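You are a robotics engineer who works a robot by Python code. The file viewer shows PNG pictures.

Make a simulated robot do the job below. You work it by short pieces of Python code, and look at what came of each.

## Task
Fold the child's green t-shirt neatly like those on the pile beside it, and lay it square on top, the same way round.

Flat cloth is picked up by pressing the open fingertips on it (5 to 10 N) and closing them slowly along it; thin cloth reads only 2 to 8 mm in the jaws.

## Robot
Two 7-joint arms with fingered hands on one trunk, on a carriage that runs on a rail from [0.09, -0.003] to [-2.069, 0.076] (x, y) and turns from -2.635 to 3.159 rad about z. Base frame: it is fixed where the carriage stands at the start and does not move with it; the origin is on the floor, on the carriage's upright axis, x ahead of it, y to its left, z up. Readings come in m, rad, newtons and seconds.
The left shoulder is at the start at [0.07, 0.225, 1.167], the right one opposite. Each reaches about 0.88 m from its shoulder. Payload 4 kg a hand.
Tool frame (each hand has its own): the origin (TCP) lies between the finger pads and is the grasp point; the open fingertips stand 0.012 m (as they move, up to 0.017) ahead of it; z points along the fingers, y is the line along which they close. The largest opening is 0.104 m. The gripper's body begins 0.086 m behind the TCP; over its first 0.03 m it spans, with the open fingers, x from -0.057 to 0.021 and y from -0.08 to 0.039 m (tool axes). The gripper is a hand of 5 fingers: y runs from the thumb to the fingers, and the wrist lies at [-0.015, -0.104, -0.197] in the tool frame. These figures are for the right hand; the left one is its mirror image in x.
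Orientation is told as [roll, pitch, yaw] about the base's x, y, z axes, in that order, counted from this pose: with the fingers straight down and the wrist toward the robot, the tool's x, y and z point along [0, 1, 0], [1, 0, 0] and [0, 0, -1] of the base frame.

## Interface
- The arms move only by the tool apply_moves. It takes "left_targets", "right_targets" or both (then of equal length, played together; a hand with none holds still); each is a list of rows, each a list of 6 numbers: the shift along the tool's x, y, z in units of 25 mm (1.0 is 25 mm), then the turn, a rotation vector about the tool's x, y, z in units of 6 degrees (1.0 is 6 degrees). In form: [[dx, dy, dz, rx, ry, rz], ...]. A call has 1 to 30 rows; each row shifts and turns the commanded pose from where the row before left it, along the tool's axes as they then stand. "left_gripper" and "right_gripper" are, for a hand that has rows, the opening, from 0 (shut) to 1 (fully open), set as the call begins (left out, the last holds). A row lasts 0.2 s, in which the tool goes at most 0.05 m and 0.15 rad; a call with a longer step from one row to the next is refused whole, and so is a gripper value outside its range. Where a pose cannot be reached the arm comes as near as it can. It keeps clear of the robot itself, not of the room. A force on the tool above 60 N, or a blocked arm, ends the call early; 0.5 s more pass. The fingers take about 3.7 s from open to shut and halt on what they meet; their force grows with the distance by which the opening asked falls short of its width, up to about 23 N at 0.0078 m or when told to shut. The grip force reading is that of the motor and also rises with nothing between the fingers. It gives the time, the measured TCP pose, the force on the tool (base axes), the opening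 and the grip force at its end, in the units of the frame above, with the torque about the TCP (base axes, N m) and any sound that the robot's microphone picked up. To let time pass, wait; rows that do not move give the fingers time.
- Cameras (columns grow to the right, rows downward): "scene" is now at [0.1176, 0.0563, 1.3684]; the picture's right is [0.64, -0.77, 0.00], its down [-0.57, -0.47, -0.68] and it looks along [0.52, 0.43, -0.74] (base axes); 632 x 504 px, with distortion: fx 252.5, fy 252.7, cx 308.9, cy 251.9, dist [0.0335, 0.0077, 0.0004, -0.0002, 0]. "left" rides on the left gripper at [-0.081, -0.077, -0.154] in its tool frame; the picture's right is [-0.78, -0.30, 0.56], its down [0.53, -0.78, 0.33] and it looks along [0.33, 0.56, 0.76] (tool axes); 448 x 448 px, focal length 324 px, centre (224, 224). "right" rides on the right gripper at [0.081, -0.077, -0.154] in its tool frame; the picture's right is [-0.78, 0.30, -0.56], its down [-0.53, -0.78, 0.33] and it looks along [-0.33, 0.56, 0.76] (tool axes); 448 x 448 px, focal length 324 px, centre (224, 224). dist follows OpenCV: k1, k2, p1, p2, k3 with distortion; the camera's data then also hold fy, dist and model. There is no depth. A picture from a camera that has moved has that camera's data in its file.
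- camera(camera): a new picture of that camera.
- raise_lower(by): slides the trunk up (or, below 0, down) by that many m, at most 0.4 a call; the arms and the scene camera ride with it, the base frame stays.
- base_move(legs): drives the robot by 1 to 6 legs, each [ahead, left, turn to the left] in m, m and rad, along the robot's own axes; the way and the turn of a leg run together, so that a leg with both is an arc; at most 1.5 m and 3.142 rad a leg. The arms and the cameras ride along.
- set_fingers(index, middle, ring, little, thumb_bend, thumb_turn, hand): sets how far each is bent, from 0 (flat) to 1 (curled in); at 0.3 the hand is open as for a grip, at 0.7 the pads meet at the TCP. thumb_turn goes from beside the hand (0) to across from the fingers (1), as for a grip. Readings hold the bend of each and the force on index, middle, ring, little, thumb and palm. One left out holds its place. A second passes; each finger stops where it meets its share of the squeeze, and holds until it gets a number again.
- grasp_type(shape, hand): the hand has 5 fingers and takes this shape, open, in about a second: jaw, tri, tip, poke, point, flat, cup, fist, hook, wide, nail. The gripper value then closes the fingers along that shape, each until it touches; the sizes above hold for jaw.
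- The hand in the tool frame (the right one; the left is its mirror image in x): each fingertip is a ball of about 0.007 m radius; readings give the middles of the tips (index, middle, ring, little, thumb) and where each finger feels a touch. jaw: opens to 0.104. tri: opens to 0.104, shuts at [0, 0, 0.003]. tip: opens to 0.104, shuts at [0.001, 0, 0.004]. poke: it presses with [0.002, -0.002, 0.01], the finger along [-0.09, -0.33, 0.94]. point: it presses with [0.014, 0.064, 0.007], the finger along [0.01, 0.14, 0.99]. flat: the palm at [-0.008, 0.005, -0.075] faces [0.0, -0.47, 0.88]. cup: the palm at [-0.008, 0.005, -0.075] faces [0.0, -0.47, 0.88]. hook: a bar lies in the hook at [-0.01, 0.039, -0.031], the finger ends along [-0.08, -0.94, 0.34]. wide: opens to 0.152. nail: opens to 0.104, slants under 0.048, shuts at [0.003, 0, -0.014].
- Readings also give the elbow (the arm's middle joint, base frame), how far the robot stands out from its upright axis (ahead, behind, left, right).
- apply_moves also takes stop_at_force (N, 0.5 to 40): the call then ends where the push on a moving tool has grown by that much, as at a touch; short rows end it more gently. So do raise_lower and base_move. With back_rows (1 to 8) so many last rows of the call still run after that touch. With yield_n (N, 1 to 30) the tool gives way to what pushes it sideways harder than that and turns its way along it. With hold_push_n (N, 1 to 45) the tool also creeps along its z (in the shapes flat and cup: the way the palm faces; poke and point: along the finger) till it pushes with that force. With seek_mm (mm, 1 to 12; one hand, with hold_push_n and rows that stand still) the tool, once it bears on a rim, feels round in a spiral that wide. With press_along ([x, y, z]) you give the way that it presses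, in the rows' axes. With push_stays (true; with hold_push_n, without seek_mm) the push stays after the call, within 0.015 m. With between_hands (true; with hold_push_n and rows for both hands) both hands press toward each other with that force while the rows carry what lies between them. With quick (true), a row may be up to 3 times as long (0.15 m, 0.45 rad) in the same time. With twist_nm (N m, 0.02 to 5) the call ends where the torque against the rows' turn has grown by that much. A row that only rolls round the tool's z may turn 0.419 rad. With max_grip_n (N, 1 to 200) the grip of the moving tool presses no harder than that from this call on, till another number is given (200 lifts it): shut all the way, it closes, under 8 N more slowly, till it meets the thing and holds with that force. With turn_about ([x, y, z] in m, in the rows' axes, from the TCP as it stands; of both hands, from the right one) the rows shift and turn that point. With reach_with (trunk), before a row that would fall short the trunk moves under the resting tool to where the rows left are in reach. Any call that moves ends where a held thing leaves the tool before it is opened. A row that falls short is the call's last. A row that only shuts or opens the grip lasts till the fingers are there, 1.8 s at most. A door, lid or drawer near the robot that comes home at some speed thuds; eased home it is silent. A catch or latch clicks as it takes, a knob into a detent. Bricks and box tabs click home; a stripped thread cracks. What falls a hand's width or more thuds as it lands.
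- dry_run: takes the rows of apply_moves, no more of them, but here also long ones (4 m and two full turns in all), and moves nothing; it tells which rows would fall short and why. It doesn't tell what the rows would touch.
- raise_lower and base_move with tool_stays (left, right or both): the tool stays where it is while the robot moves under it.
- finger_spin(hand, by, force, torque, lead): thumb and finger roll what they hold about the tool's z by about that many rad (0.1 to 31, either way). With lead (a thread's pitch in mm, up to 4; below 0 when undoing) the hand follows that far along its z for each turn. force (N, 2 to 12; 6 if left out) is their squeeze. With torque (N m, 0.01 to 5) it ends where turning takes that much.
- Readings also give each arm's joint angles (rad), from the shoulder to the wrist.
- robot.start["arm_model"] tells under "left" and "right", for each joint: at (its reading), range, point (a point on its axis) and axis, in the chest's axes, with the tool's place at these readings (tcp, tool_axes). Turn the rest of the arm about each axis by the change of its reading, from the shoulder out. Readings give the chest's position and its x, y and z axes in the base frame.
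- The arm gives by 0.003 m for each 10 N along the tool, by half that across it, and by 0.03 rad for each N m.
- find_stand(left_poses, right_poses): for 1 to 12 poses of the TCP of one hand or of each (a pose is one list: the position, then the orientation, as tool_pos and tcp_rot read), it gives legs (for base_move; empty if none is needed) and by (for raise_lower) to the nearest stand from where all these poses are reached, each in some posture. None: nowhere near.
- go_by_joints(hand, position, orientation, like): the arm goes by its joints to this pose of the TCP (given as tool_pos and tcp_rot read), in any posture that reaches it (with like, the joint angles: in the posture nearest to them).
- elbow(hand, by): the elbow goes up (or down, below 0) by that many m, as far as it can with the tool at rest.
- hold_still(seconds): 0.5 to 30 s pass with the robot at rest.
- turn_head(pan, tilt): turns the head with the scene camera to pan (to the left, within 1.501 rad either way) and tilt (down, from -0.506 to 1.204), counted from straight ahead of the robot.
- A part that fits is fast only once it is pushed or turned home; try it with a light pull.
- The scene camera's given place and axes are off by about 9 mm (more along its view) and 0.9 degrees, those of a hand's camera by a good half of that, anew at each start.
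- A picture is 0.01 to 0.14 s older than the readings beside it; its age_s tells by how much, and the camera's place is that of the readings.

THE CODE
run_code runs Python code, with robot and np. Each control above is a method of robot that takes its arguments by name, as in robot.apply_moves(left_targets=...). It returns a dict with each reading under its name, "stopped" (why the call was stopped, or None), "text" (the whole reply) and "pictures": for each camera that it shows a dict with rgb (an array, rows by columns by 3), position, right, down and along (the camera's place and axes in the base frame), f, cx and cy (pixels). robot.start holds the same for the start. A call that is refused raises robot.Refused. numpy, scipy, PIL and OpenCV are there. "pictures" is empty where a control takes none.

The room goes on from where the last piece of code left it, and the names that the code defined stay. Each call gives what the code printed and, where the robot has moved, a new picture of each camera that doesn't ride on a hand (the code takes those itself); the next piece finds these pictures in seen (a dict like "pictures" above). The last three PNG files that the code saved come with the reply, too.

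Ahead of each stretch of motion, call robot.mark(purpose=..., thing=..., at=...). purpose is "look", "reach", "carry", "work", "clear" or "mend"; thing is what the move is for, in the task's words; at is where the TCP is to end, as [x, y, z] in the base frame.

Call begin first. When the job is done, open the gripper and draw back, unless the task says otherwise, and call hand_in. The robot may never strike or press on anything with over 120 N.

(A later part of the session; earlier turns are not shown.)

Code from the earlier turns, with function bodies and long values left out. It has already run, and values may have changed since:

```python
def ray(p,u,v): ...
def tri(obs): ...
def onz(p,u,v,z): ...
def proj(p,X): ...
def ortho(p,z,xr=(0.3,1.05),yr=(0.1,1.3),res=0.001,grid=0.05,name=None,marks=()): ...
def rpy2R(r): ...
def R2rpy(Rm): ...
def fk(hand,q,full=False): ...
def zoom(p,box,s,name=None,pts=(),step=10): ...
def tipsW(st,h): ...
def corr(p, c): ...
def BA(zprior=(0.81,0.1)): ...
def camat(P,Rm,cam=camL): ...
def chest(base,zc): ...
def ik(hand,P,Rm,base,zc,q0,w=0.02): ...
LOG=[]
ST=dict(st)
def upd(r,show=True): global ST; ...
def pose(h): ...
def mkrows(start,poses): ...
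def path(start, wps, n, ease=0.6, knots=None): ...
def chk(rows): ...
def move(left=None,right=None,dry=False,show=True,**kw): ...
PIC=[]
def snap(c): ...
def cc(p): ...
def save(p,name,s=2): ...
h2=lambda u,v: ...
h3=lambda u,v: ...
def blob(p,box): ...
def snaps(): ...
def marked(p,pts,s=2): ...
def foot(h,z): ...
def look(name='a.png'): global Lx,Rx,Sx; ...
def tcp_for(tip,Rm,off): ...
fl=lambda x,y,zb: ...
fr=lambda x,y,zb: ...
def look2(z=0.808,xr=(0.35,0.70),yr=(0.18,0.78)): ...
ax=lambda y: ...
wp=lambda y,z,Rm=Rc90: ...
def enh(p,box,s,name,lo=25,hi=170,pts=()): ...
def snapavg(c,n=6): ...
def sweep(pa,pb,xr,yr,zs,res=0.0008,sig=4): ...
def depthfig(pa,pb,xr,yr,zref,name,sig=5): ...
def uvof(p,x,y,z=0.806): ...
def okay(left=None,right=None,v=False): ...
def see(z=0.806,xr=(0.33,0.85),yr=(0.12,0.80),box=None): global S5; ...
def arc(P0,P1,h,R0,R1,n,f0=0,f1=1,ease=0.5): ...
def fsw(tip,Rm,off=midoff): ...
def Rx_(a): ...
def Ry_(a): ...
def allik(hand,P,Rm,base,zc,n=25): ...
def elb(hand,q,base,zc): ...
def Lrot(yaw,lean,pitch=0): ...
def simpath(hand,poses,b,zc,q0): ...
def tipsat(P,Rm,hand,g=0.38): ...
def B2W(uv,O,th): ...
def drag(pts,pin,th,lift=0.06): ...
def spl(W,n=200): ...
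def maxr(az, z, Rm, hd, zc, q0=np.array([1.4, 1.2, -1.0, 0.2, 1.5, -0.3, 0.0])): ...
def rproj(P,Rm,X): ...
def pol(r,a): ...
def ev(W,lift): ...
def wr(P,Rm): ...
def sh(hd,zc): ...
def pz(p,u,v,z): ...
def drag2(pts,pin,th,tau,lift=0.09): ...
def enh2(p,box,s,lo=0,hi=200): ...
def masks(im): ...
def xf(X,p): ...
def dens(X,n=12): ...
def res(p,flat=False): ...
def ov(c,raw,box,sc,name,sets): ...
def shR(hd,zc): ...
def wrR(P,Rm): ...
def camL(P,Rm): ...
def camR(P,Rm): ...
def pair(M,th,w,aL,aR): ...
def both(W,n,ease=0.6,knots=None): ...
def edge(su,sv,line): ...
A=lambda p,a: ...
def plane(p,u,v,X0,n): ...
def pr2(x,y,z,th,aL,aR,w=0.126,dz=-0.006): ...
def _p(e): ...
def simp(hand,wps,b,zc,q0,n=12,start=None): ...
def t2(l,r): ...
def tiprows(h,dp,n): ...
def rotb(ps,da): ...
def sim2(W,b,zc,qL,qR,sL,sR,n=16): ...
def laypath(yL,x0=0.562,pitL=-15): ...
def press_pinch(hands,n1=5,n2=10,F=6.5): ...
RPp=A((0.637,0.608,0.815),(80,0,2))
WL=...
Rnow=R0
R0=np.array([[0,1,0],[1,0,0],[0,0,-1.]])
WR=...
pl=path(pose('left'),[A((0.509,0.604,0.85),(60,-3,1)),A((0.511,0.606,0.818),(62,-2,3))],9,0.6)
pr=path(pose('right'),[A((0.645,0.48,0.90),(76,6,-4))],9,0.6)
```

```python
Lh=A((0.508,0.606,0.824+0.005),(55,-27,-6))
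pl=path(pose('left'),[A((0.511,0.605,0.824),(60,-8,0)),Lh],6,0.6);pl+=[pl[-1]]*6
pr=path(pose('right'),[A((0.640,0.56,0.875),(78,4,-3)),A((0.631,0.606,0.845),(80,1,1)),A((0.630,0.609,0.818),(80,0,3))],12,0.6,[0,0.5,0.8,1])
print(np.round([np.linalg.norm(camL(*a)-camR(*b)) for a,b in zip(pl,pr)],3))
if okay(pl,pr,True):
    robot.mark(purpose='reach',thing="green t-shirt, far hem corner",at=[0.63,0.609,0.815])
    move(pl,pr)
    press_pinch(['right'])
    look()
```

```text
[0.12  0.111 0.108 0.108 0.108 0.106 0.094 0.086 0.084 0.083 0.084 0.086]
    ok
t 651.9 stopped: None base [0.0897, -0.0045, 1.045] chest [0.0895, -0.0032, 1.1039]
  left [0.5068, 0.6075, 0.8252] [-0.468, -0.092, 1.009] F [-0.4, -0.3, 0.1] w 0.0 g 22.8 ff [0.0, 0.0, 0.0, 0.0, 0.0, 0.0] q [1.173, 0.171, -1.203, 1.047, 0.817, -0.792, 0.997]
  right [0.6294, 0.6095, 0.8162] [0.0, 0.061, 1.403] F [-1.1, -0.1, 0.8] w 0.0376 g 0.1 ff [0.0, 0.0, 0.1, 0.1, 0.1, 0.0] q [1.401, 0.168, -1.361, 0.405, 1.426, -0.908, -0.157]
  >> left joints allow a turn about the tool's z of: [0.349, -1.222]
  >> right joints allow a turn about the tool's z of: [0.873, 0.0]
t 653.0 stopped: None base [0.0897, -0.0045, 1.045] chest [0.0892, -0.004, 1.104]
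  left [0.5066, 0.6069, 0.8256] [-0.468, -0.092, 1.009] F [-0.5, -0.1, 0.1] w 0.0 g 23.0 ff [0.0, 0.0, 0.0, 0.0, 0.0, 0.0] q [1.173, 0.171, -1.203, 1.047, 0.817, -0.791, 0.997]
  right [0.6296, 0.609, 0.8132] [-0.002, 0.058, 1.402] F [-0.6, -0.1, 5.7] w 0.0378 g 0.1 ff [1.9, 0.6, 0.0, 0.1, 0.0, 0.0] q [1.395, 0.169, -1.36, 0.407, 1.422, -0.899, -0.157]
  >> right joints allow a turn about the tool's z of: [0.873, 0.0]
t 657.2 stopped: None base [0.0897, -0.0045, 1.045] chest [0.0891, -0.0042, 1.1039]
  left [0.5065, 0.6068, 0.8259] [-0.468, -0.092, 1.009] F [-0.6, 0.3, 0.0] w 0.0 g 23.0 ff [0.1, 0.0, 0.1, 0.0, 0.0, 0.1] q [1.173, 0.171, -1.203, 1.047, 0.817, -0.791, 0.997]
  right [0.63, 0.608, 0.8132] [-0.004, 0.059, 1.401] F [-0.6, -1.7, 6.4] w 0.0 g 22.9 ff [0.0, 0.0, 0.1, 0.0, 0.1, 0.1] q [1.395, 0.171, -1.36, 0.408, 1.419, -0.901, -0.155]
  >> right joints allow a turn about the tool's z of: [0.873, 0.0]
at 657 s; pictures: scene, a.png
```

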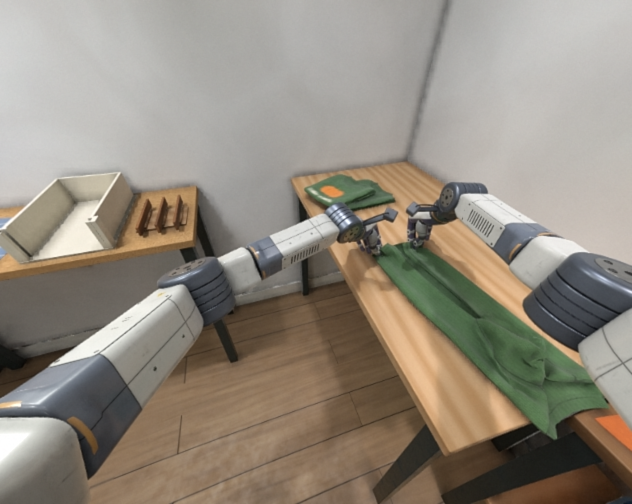

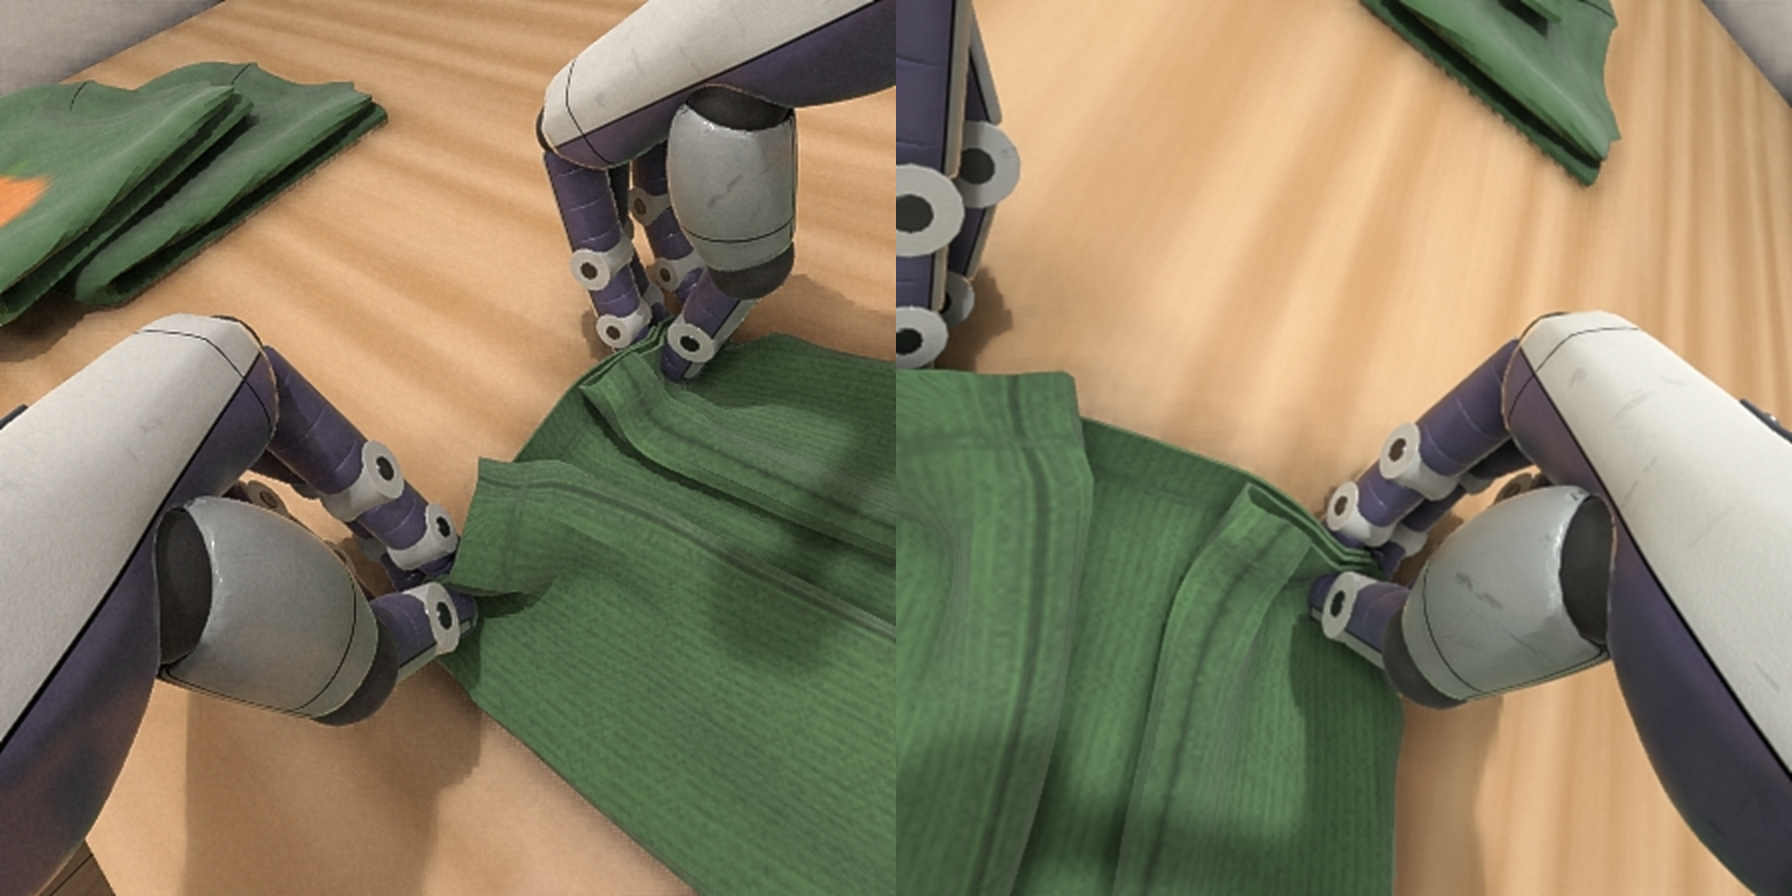

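```python
WL=[A((0.503,0.622,0.836),(54,-24,-10))];WR=[A((0.631,0.612,0.826),(80,2,-3)),A((0.634,0.628,0.84),(80,5,-16))]
pl=path(pose('left'),WL,7,0.6);pr=path(pose('right'),WR,7,0.6)
if okay(pl,pr,True):
    robot.mark(purpose='work',thing="green t-shirt, hem folded up to the collar",at=[0.546,0.2,0.84])
    move(pl,pr)
    look();ortho(Sx,0.808,xr=(0.42,0.78),yr=(0.08,0.68),res=0.0005,name='c.png');
```

```text
ok
t 659.1 stopped: None base [0.0897, -0.0045, 1.045] chest [0.0896, -0.0033, 1.1039]
  left [0.5037, 0.6227, 0.8353] [-0.431, -0.157, 1.012] F [-0.1, 0.3, 0.0] w 0.0 g 23.8 ff [0.0, 0.0, 0.0, 0.0, 0.0, 0.0] q [1.185, 0.185, -1.208, 1.059, 0.747, -0.778, 1.014]
  right [0.6341, 0.6284, 0.8361] [0.093, -0.279, 1.374] F [-1.5, -1.0, 0.5] w 0.0 g 23.7 ff [0.1, 0.0, 0.0, 0.0, 0.0, 0.0] q [1.295, 0.398, -1.306, 0.803, 1.333, -0.576, 0.045]
  >> left joints allow a turn about the tool's z of: [0.349, -1.222]
  >> right joints allow a turn about the tool's z of: [0.0, 0.0]
at 659 s; pictures: scene, a.png, c.png
```

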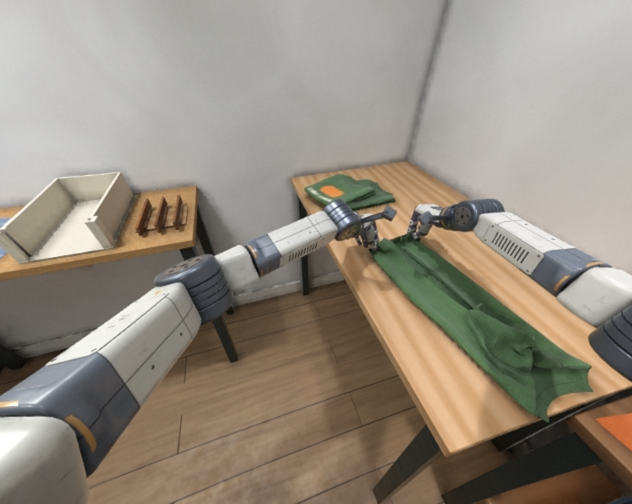

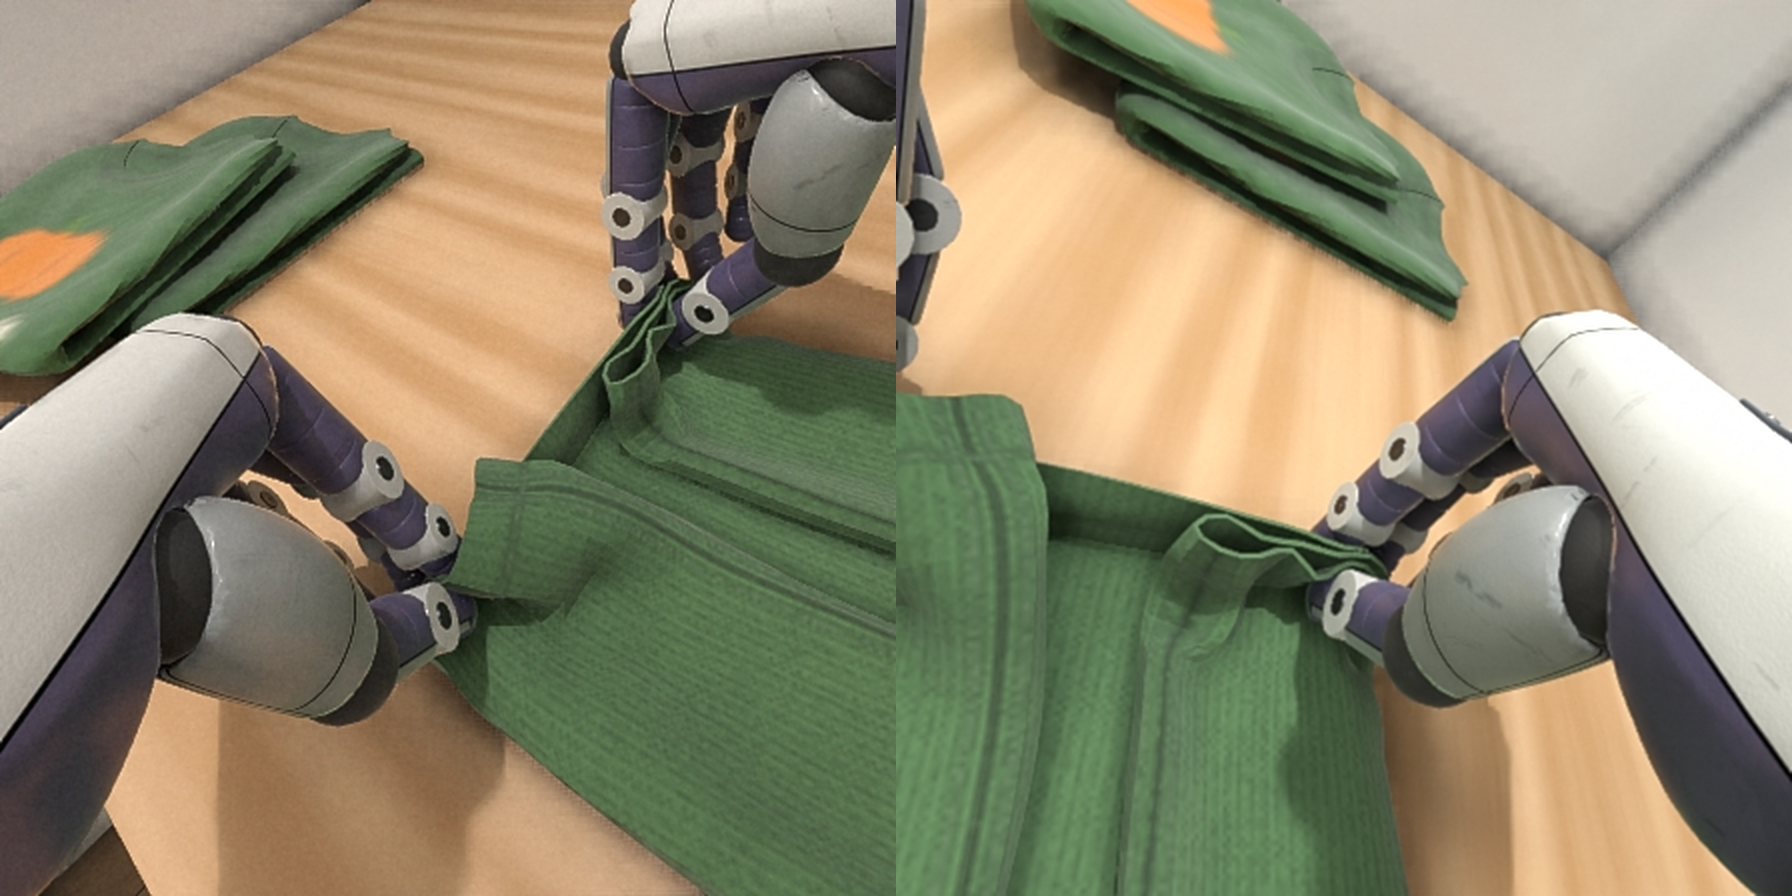

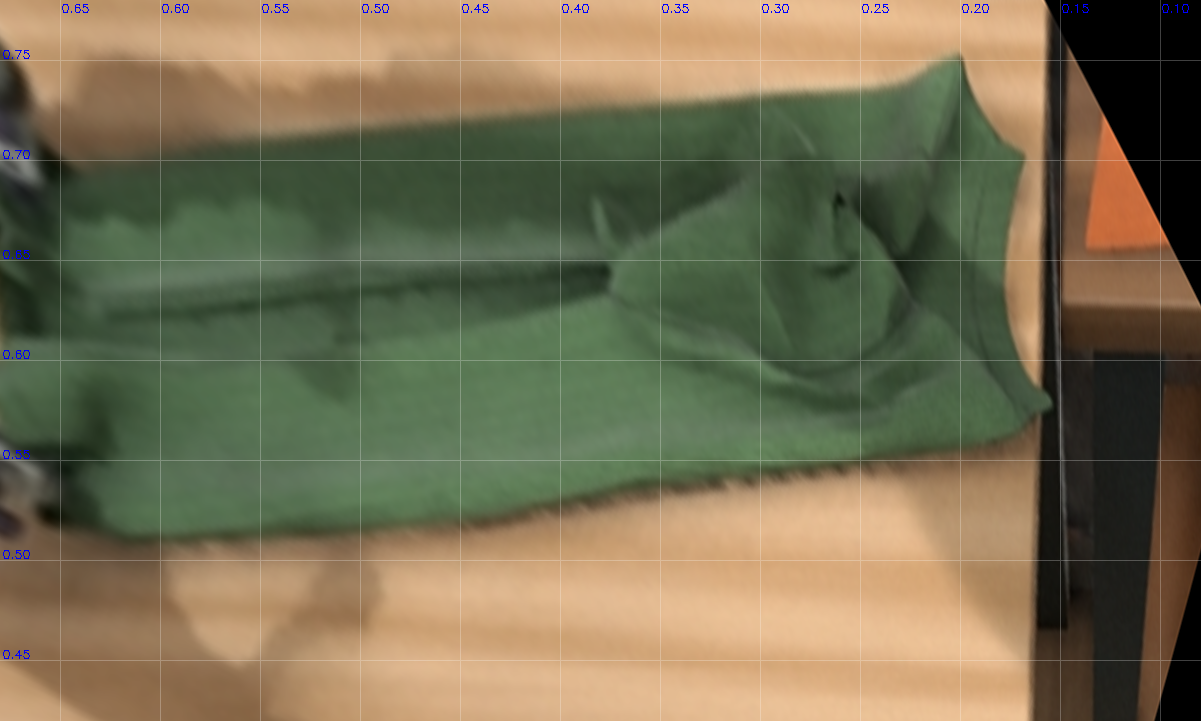

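```python
def pc(x,y,z,dy,aL,aR,w=0.131):
    dx=np.sqrt(w*w-dy*dy)
    return A((x-dx/2,y-dy/2,z),aL),A((x+dx/2,y+dy/2,z),aR)
Wf=[pc(0.576,0.565,0.915,0.009,(52,-19,-12),(82,9,-15)),pc(0.593,0.42,0.958,0.015,(46,-15,-16),(84,12,-16)),pc(0.610,0.28,0.912,0.021,(42,-11,-20),(86,13,-20)),pc(0.617,0.216,0.853,0.024,(40,-9,-22),(87,13,-22))]
pl,pr=both(Wf,28,0.6)
if okay(pl,pr,True):
    move(pl,pr)
    look();ortho(Sx,0.812,xr=(0.42,0.78),yr=(0.08,0.68),res=0.0005,name='c.png');
```

```text
step (np.float64(0.025), np.float64(0.02)) (np.float64(0.0241), np.float64(0.014)) gap [0.131 0.131 0.131 0.131 0.131 0.131 0.131 0.131 0.131 0.131] cams 0.093
    ok
t 665.3 stopped: None base [0.0897, -0.0045, 1.045] chest [0.0895, -0.0032, 1.104]
  left [0.5548, 0.2038, 0.8517] [-0.164, -0.375, 0.766] F [-0.3, 0.3, 0.2] w 0.0 g 22.9 ff [0.1, 0.0, 0.0, 0.0, 0.0, 0.1] q [1.124, -0.325, -1.621, 1.606, 0.124, -1.548, 1.613]
  right [0.6803, 0.2277, 0.8522] [0.241, -0.375, 1.428] F [-1.6, -0.9, 0.8] w 0.0 g 22.9 ff [0.0, 0.0, 0.1, 0.0, 0.0, 0.0] q [0.967, 1.637, -1.356, 1.854, 2.583, -0.358, -0.988]
  >> left joints allow a turn about the tool's z of: [1.396, 0.0]
  >> right joints allow a turn about the tool's z of: [0.0, -2.793]
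at 666 s; pictures: scene, a.png, c.png
```

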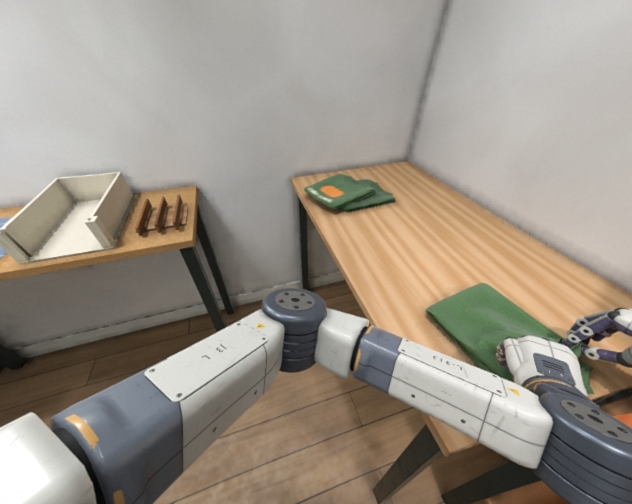

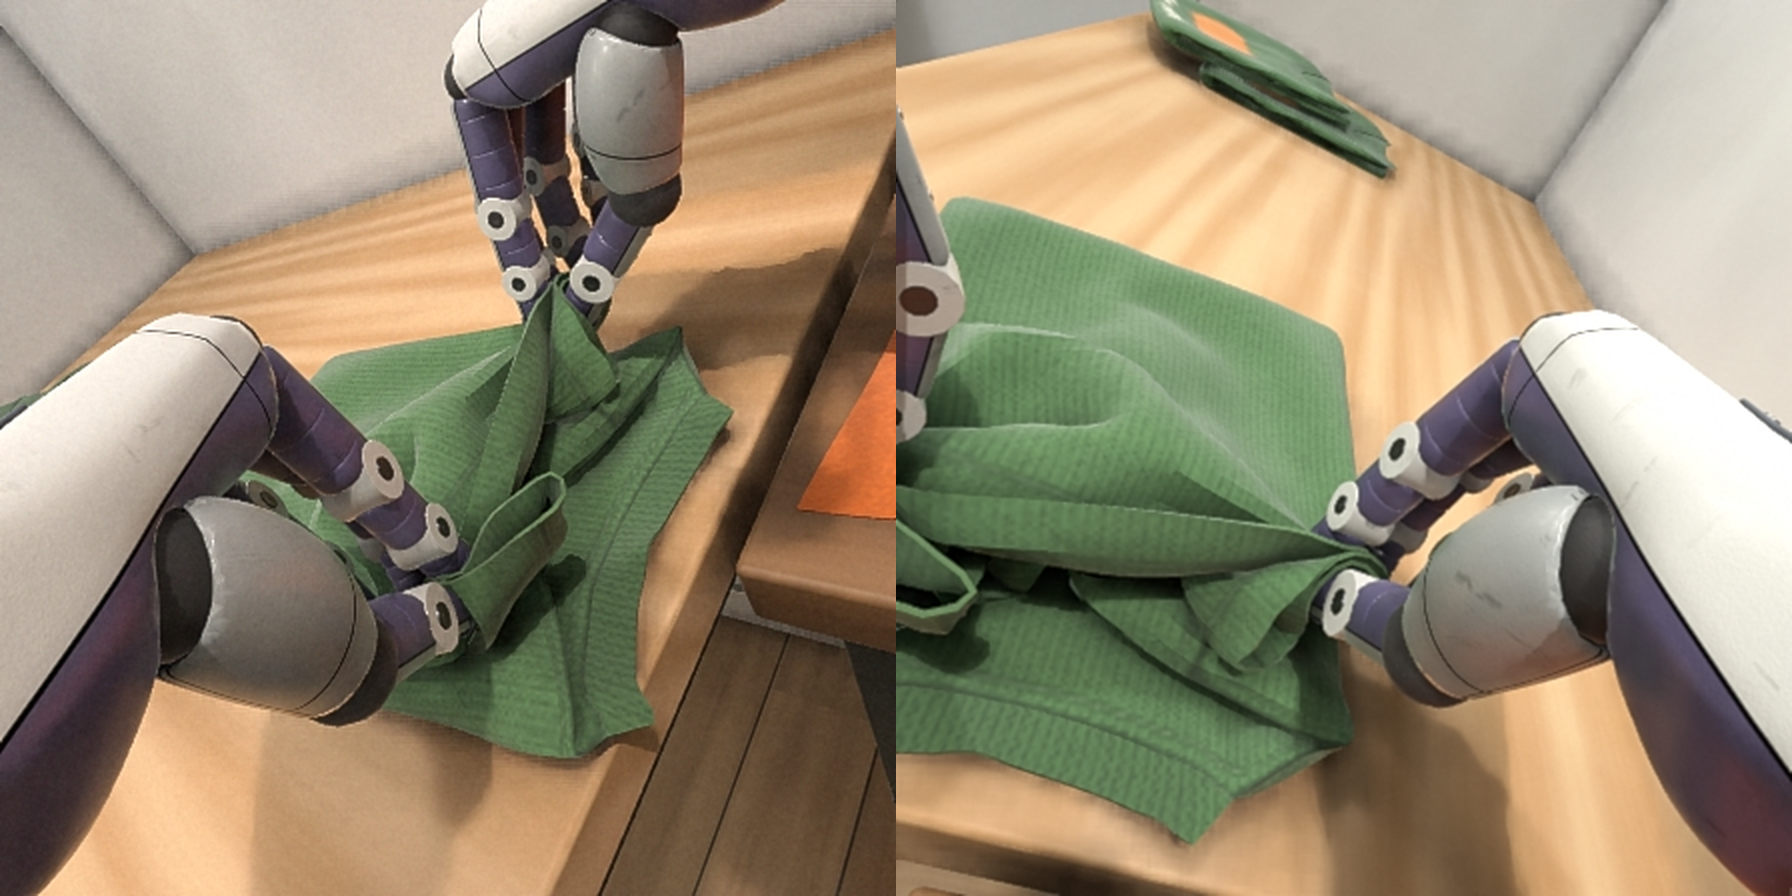

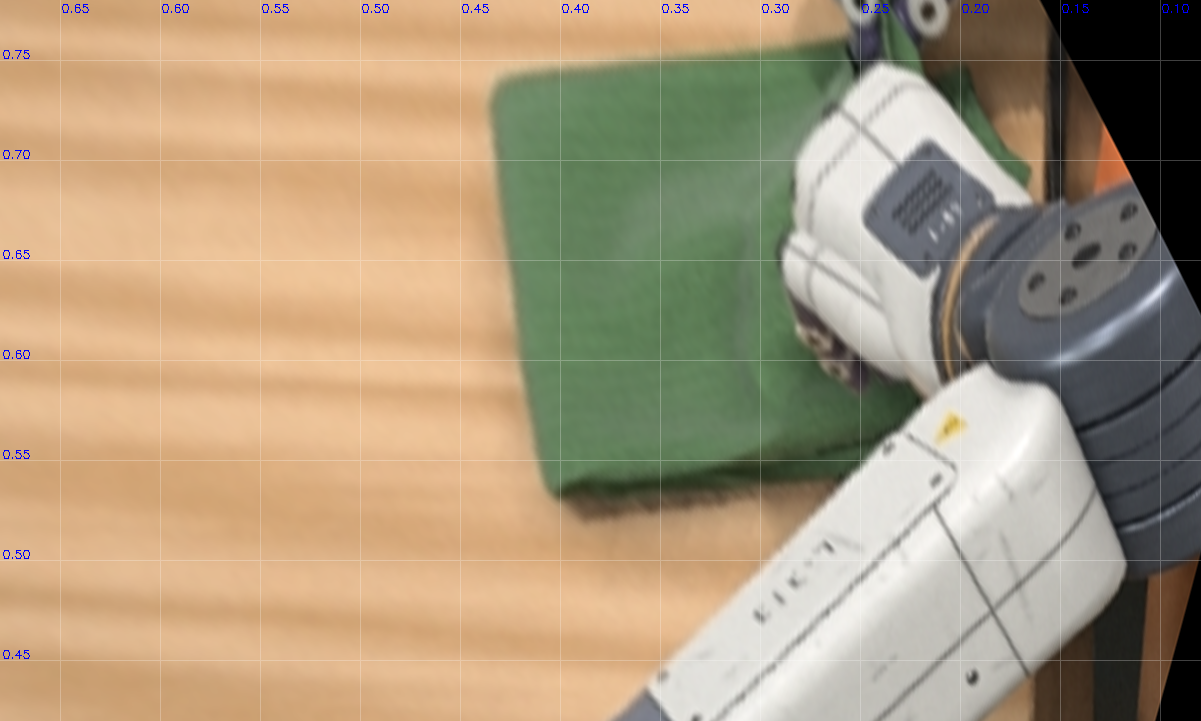

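```python
for n,l,r_ in [('far foldcorner',(335,357),(1338,335)),('far neck',(733,412),(1190,843)),('far shoulder',(681,327),(1352,738))]:
    X,e=t2(l,r_);print(n,np.round(X,3),np.round(e,4))
X,e=tri([(Sx,428,309.5),(Rx,(950-896)/2,200/2)]);print('near corner',np.round(X,3),e)
for u,v in [(950,200),(1150,255),(1338,335)]: print([np.round(pz(Rx,(u-896)/2,v/2,z),3)[:2] for z in (0.815,0.82,0.825)])
for u,v in [(653,722),(575,757),(390,708)]: print(np.round(pz(Lx,u/2,v/2,0.804),3))
```

```text
far foldcorner [0.685 0.417 0.827] [0.0009 0.0009]
far neck [0.661 0.166 0.809] [0.0004 0.0004]
far shoulder [0.701 0.198 0.818] [0.0002 0.0002]
near corner [0.509 0.38  0.838] [np.float64(0.009846350393763454), np.float64(0.009846350393763506)]
[array([0.492, 0.404]), array([0.496, 0.395]), array([0.5  , 0.386])]
[array([0.579, 0.436]), array([0.58 , 0.426]), array([0.581, 0.416])]
[array([0.69, 0.44]), array([0.688, 0.43 ]), array([0.686, 0.42 ])]
[0.548 0.154 0.804]
[0.531 0.171 0.804]
[0.52  0.242 0.804]
at 666 s; pictures: none, as the robot has not moved
```

```python
PL,RL=pose('left');PR,RR=pose('right')
l0=(PL+[0.001,-0.008,-0.008],RL);r0=(PR+[0.0,-0.008,-0.008],RR)
pl=path((PL,RL),[l0],3,0)+[l0]*2+path(l0,[A((0.548,0.183,0.88),(40,-9,-20)),A((0.51,0.25,0.94),(32,-6,-12))],10,0.6)
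pr=path((PR,RR),[r0],3,0)+[r0]*2+path(r0,[A((0.682,0.205,0.88),(86,12,-20)),A((0.69,0.24,0.94),(74,6,-12))],10,0.6)
if okay(pl,pr,True):
    robot.mark(purpose='clear',thing="green t-shirt, folded",at=[0.51,0.25,0.94])
    move(pl,pr,left_gripper=0.3,right_gripper=0.3)
    look();ortho(Sx,0.812,xr=(0.42,0.78),yr=(0.08,0.68),res=0.0005,name='c.png');
```

```text
left hand would fall short: row 3, 6, 7 (row 3: the arm would meet the robot's body; short by 0.003 m and 0.0 rad; another posture of the arm reaches the last pose; with reach_with the robot looks for a place from which the rows a
at 669 s; pictures: scene
```

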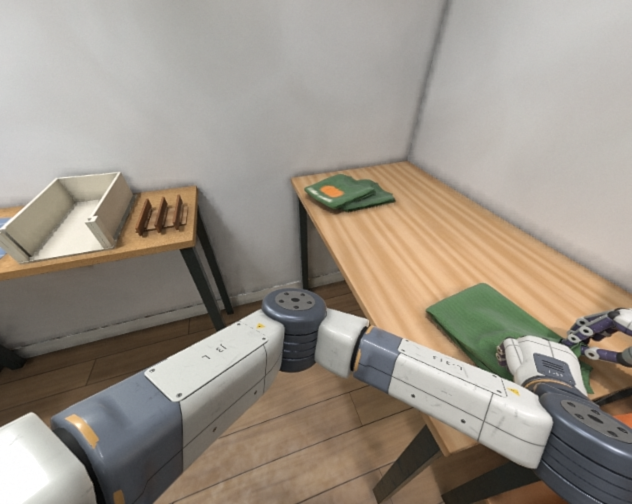

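```python
l0=A(PL+[0.001,-0.007,-0.008],(34,-9,-20))
pl=path((PL,RL),[l0],3,0)+[l0]*2+path(l0,[A((0.546,0.187,0.88),(30,-9,-17)),A((0.51,0.26,0.94),(26,-6,-12))],10,0.6)
if okay(pl,pr,True):
    robot.mark(purpose='clear',thing="green t-shirt, folded",at=[0.51,0.26,0.94])
    move(pl,pr,left_gripper=0.3,right_gripper=0.3)
    look();ortho(Sx,0.812,xr=(0.42,0.78),yr=(0.08,0.68),res=0.0005,name='c.png');
```

```text
ok
t 675.7 stopped: None base [0.0897, -0.0044, 1.045] chest [0.0896, -0.0034, 1.104]
  left [0.51, 0.2599, 0.9397] [-0.11, -0.208, 0.475] F [-0.2, 0.5, 0.2] w 0.0322 g 0.1 ff [0.0, 0.0, 0.0, 0.1, 0.0, 0.1] q [1.539, -0.052, -1.532, 1.803, 0.742, -1.299, 1.403]
  right [0.6897, 0.2398, 0.9399] [0.114, -0.206, 1.267] F [-1.1, -0.8, 0.7] w 0.0307 g 0.1 ff [0.0, 0.1, 0.0, 0.0, 0.0, 0.1] q [0.764, 1.637, -0.785, 1.993, 1.56, -0.677, 0.209]
  >> left joints allow a turn about the tool's z of: [2.443, -1.047]
  >> right joints allow a turn about the tool's z of: [2.618, -3.142]
at 676 s; pictures: scene, a.png, c.png
```

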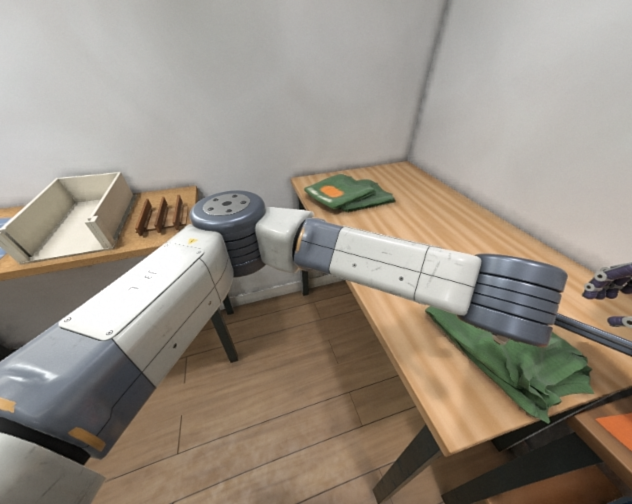

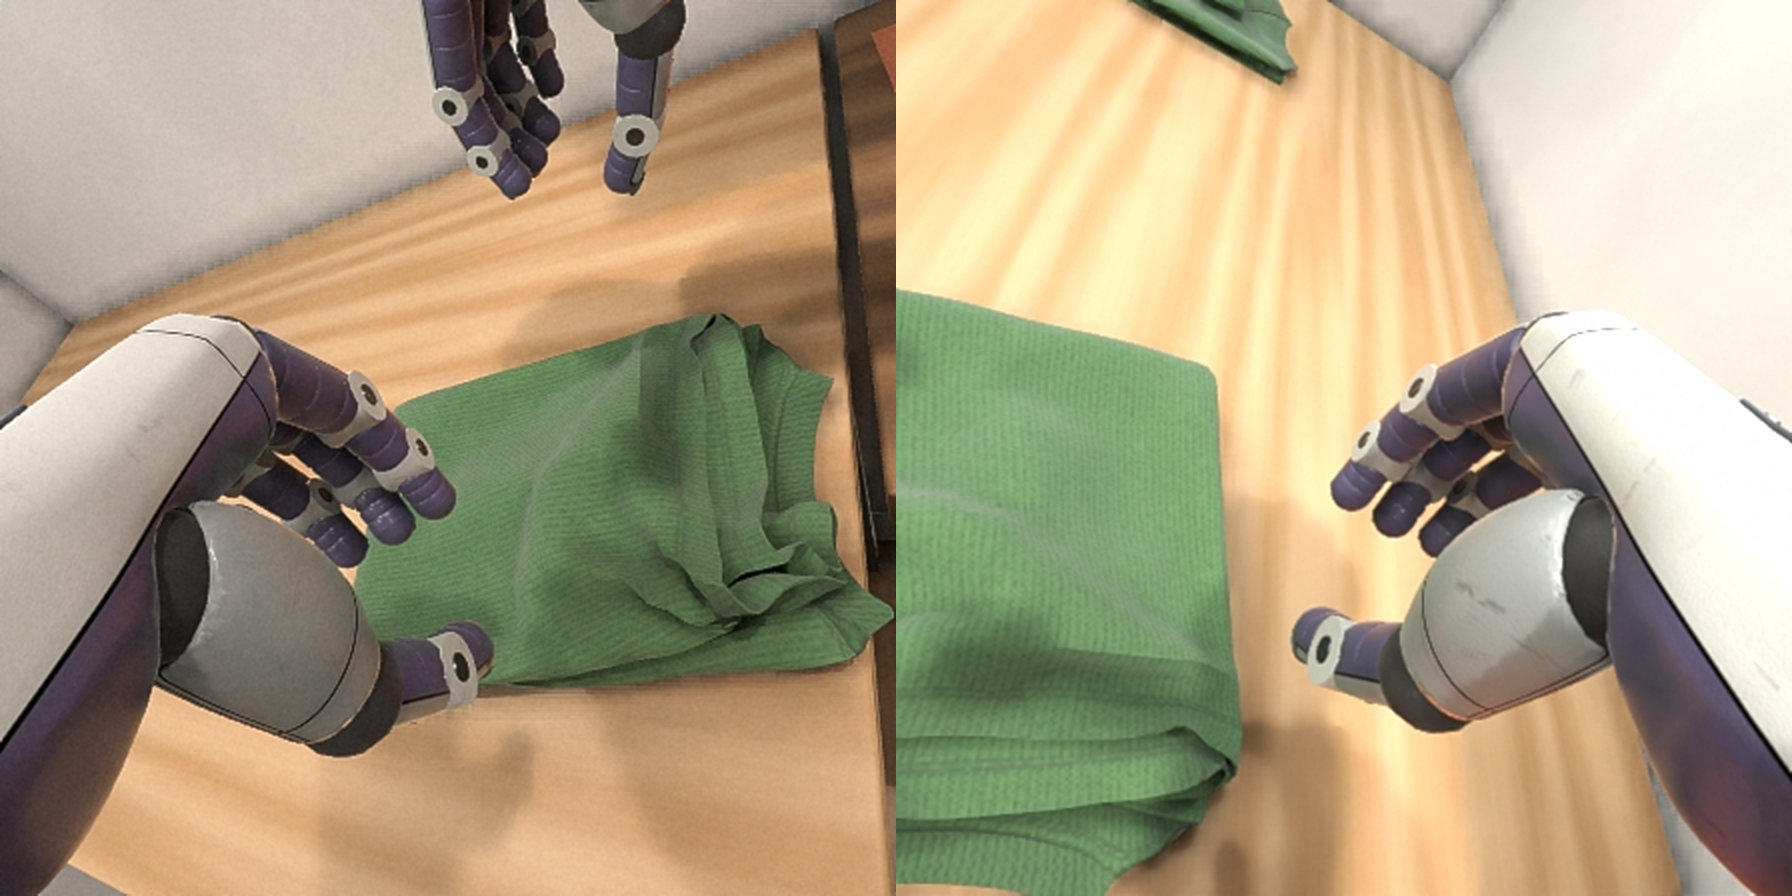

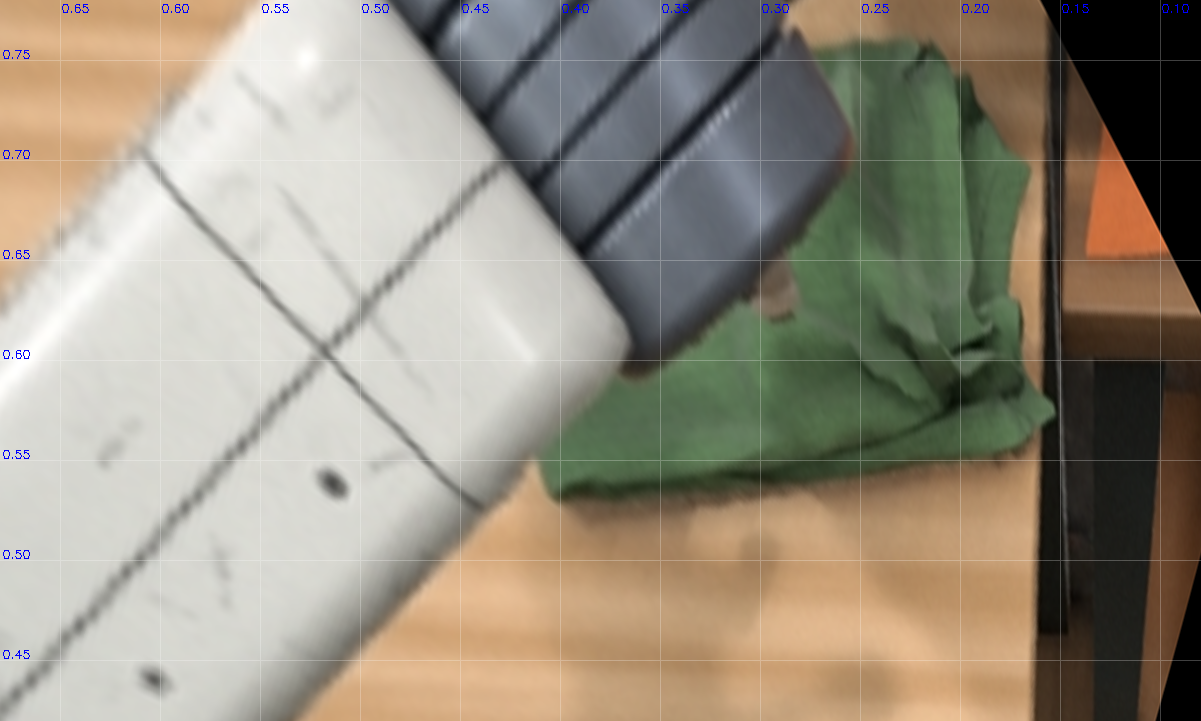

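```python
enh(Lx,(280,140,448,360),5,'b.png',lo=25,hi=170)
ortho(Lx,0.82,xr=(0.46,0.76),yr=(0.12,0.46),res=0.0004,grid=0.02,name='c.png');
```

```text
at 676 s; pictures: b.png, c.png
```

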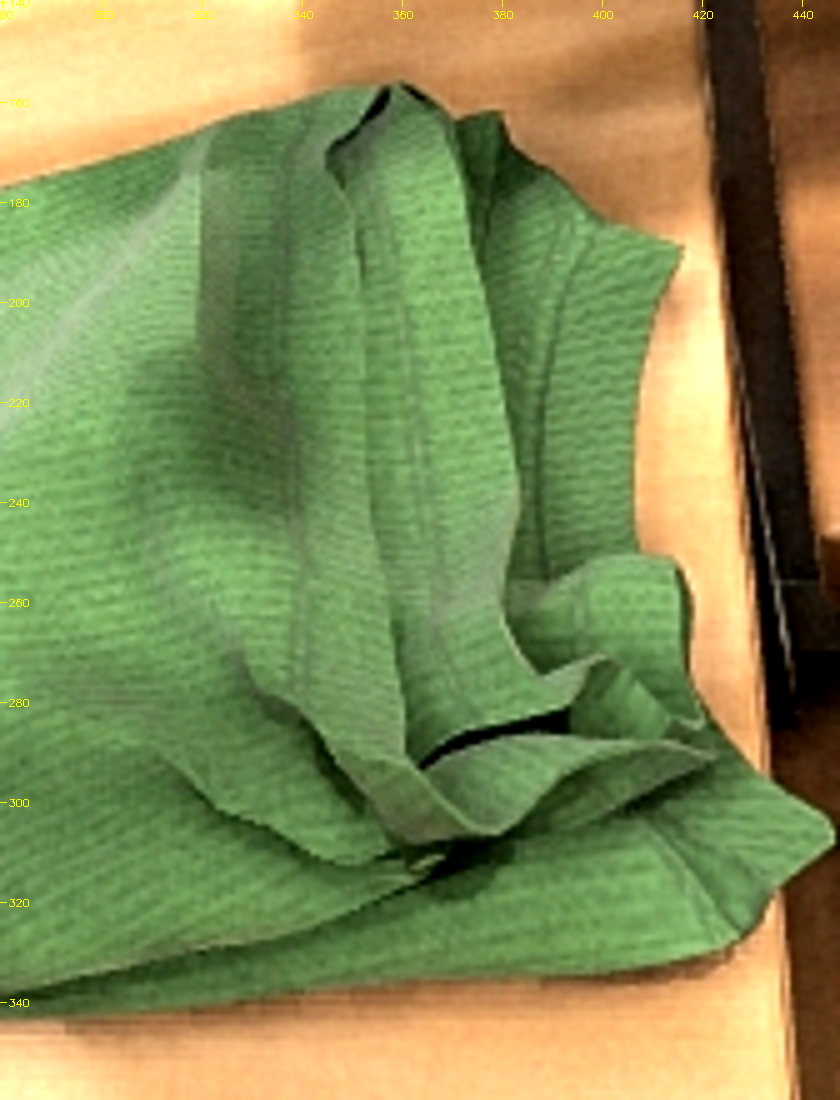

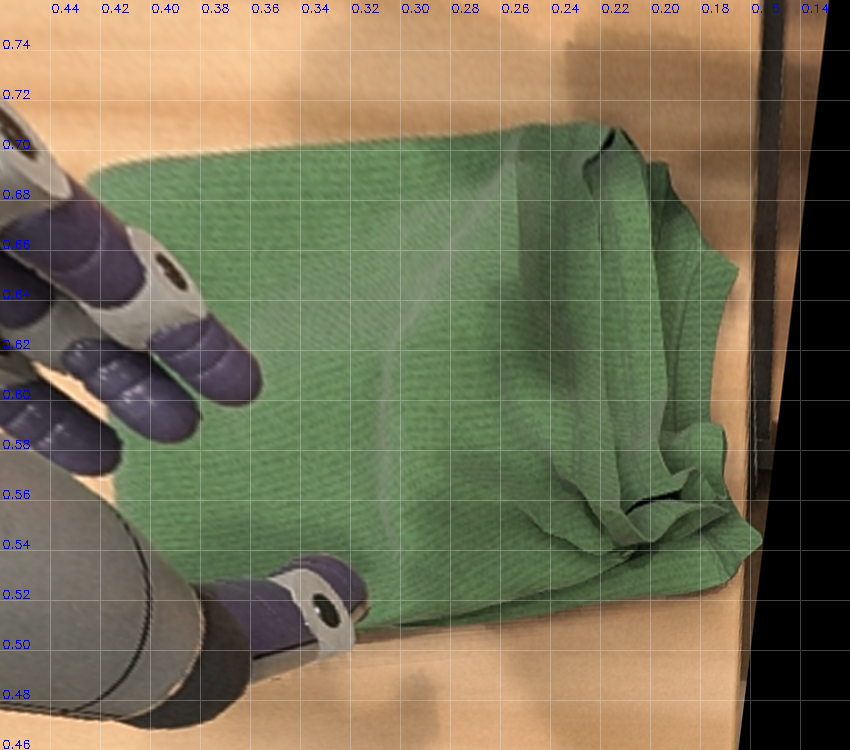

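```python
pl=path(pose('left'),[A((0.49,0.47,0.945),(40,0,-22)),A((0.51,0.70,0.92),(50,4,-36))],14,0.6)
if okay(pl,None,True):
    robot.mark(purpose='reach',thing="pile of folded t-shirts, lower shirt",at=[0.58,0.888,0.828])
    move(pl,None,show=False)
    r=robot.grasp_type(shape='poke',hand='left');LOG.append(r);upd(r,False)
    r=robot.base_move(legs=[[0,0,-0.77]],tool_stays='both');LOG.append(r);upd(r)
    look();ortho(Sx,0.818,xr=(0.35,0.85),yr=(0.1,1.2),res=0.0008,name='c.png');
    print({k:v for k,v in ST.items() if 'left' in k and 'tip' in k})
```

```text
ok
t 687.2 stopped: None base [0.0914, -0.0012, 0.28] chest [0.0896, -0.0033, 1.1036]
  left [0.5082, 0.7017, 0.9217] [0.089, -0.63, 0.822] F [0.0, 0.1, 0.1] w 0.0 g 0.1 ff [0.0, 0.0, 0.0, 0.1, 0.1, 0.0] q [1.346, 1.44, -1.576, 1.834, 0.124, -0.986, 1.56]
  right [0.6884, 0.2417, 0.9394] [0.113, -0.204, 1.265] F [-1.4, 0.1, 0.8] w 0.0307 g 0.0 ff [0.0, 0.1, 0.0, 0.1, 0.0, 0.1] q [1.251, 0.257, -1.019, 1.309, 1.311, -1.075, -0.082]
{'left_fingertips': [[-0.0017, 0.0016, 0.0037], [0.0093, -0.0041, -0.0464], [0.025, -0.0073, -0.055], [0.0381, -0.0077, -0.0621], [-0.0061, -0.0023, -0.0414]]}
at 687 s; pictures: scene, a.png, c.png
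```

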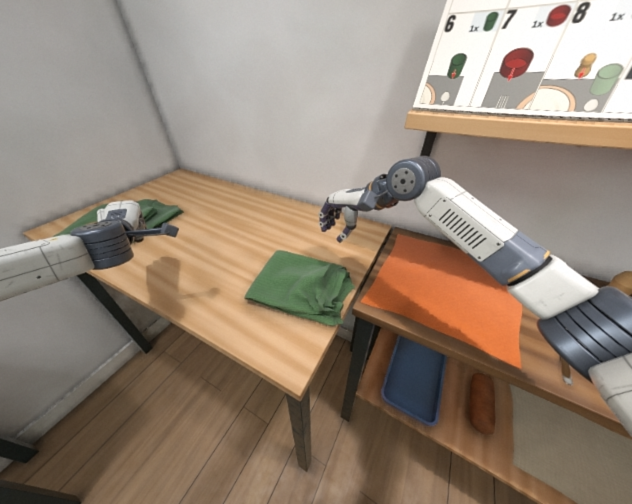

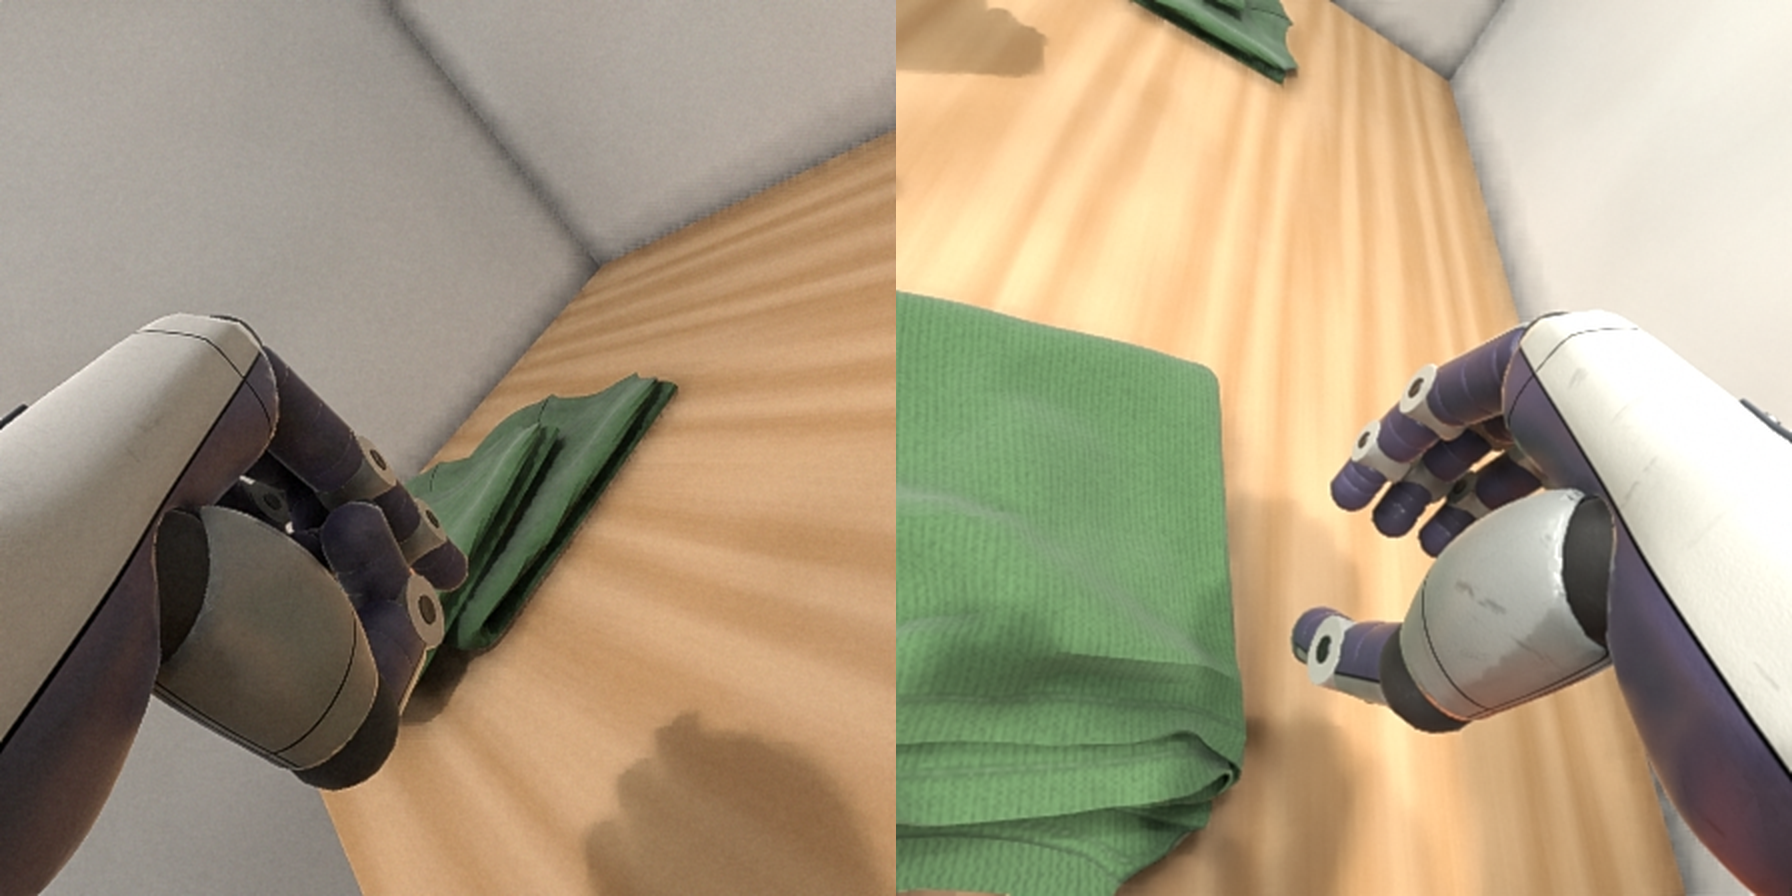

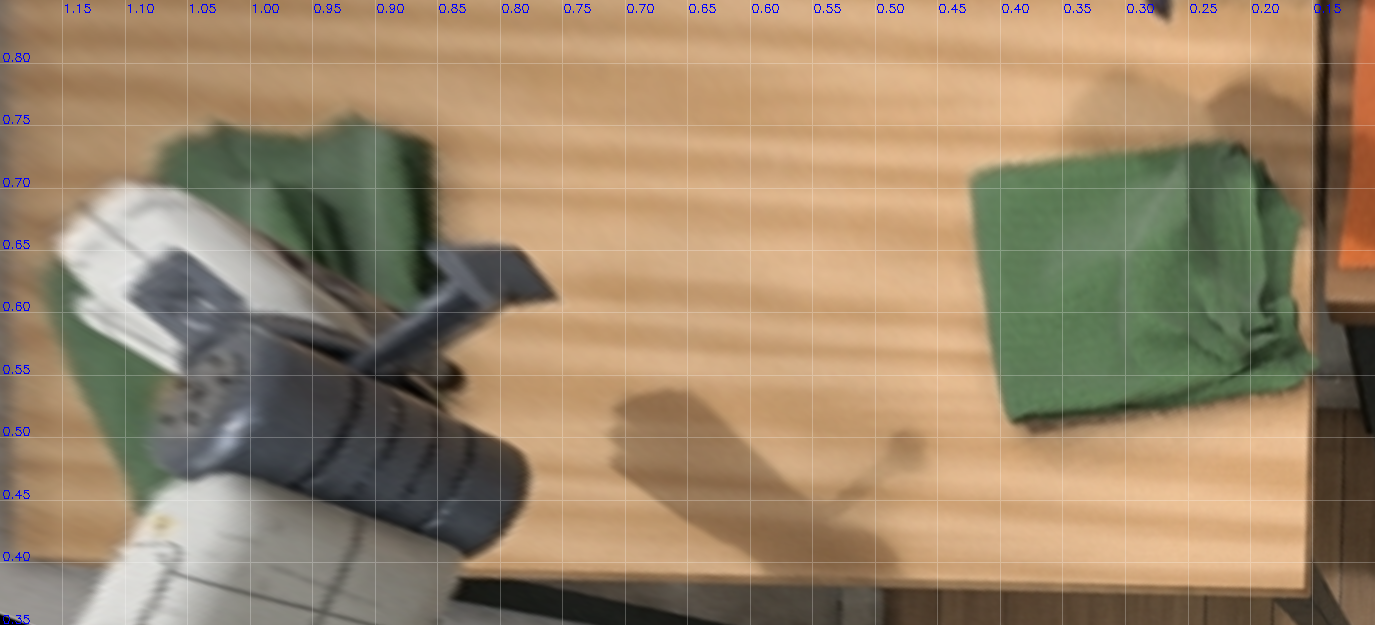

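```python
Lh0=Lx
cand=[(i,p['cam'],p['st'].get('time_s') if isinstance(p['st'],dict) else None) for i,p in enumerate(PIC)][-24:]
print(cand)
```

```text
[(353, 'scene', 632.2), (354, 'left', 632.2), (355, 'right', 632.2), (356, 'scene', 641.5), (357, 'left', 641.5), (358, 'right', 641.5), (359, 'scene', 649.0), (360, 'left', 649.0), (361, 'right', 649.0), (362, 'scene', 657.2), (363, 'left', 657.2), (364, 'right', 657.2), (365, 'scene', 659.1), (366, 'left', 659.1), (367, 'right', 659.1), (368, 'scene', 665.3), (369, 'left', 665.3), (370, 'right', 665.3), (371, 'scene', 675.7), (372, 'left', 675.7), (373, 'right', 675.7), (374, 'scene', 687.2), (375, 'left', 687.2), (376, 'right', 687.2)]
at 687 s; pictures: none, as the robot has not moved
```

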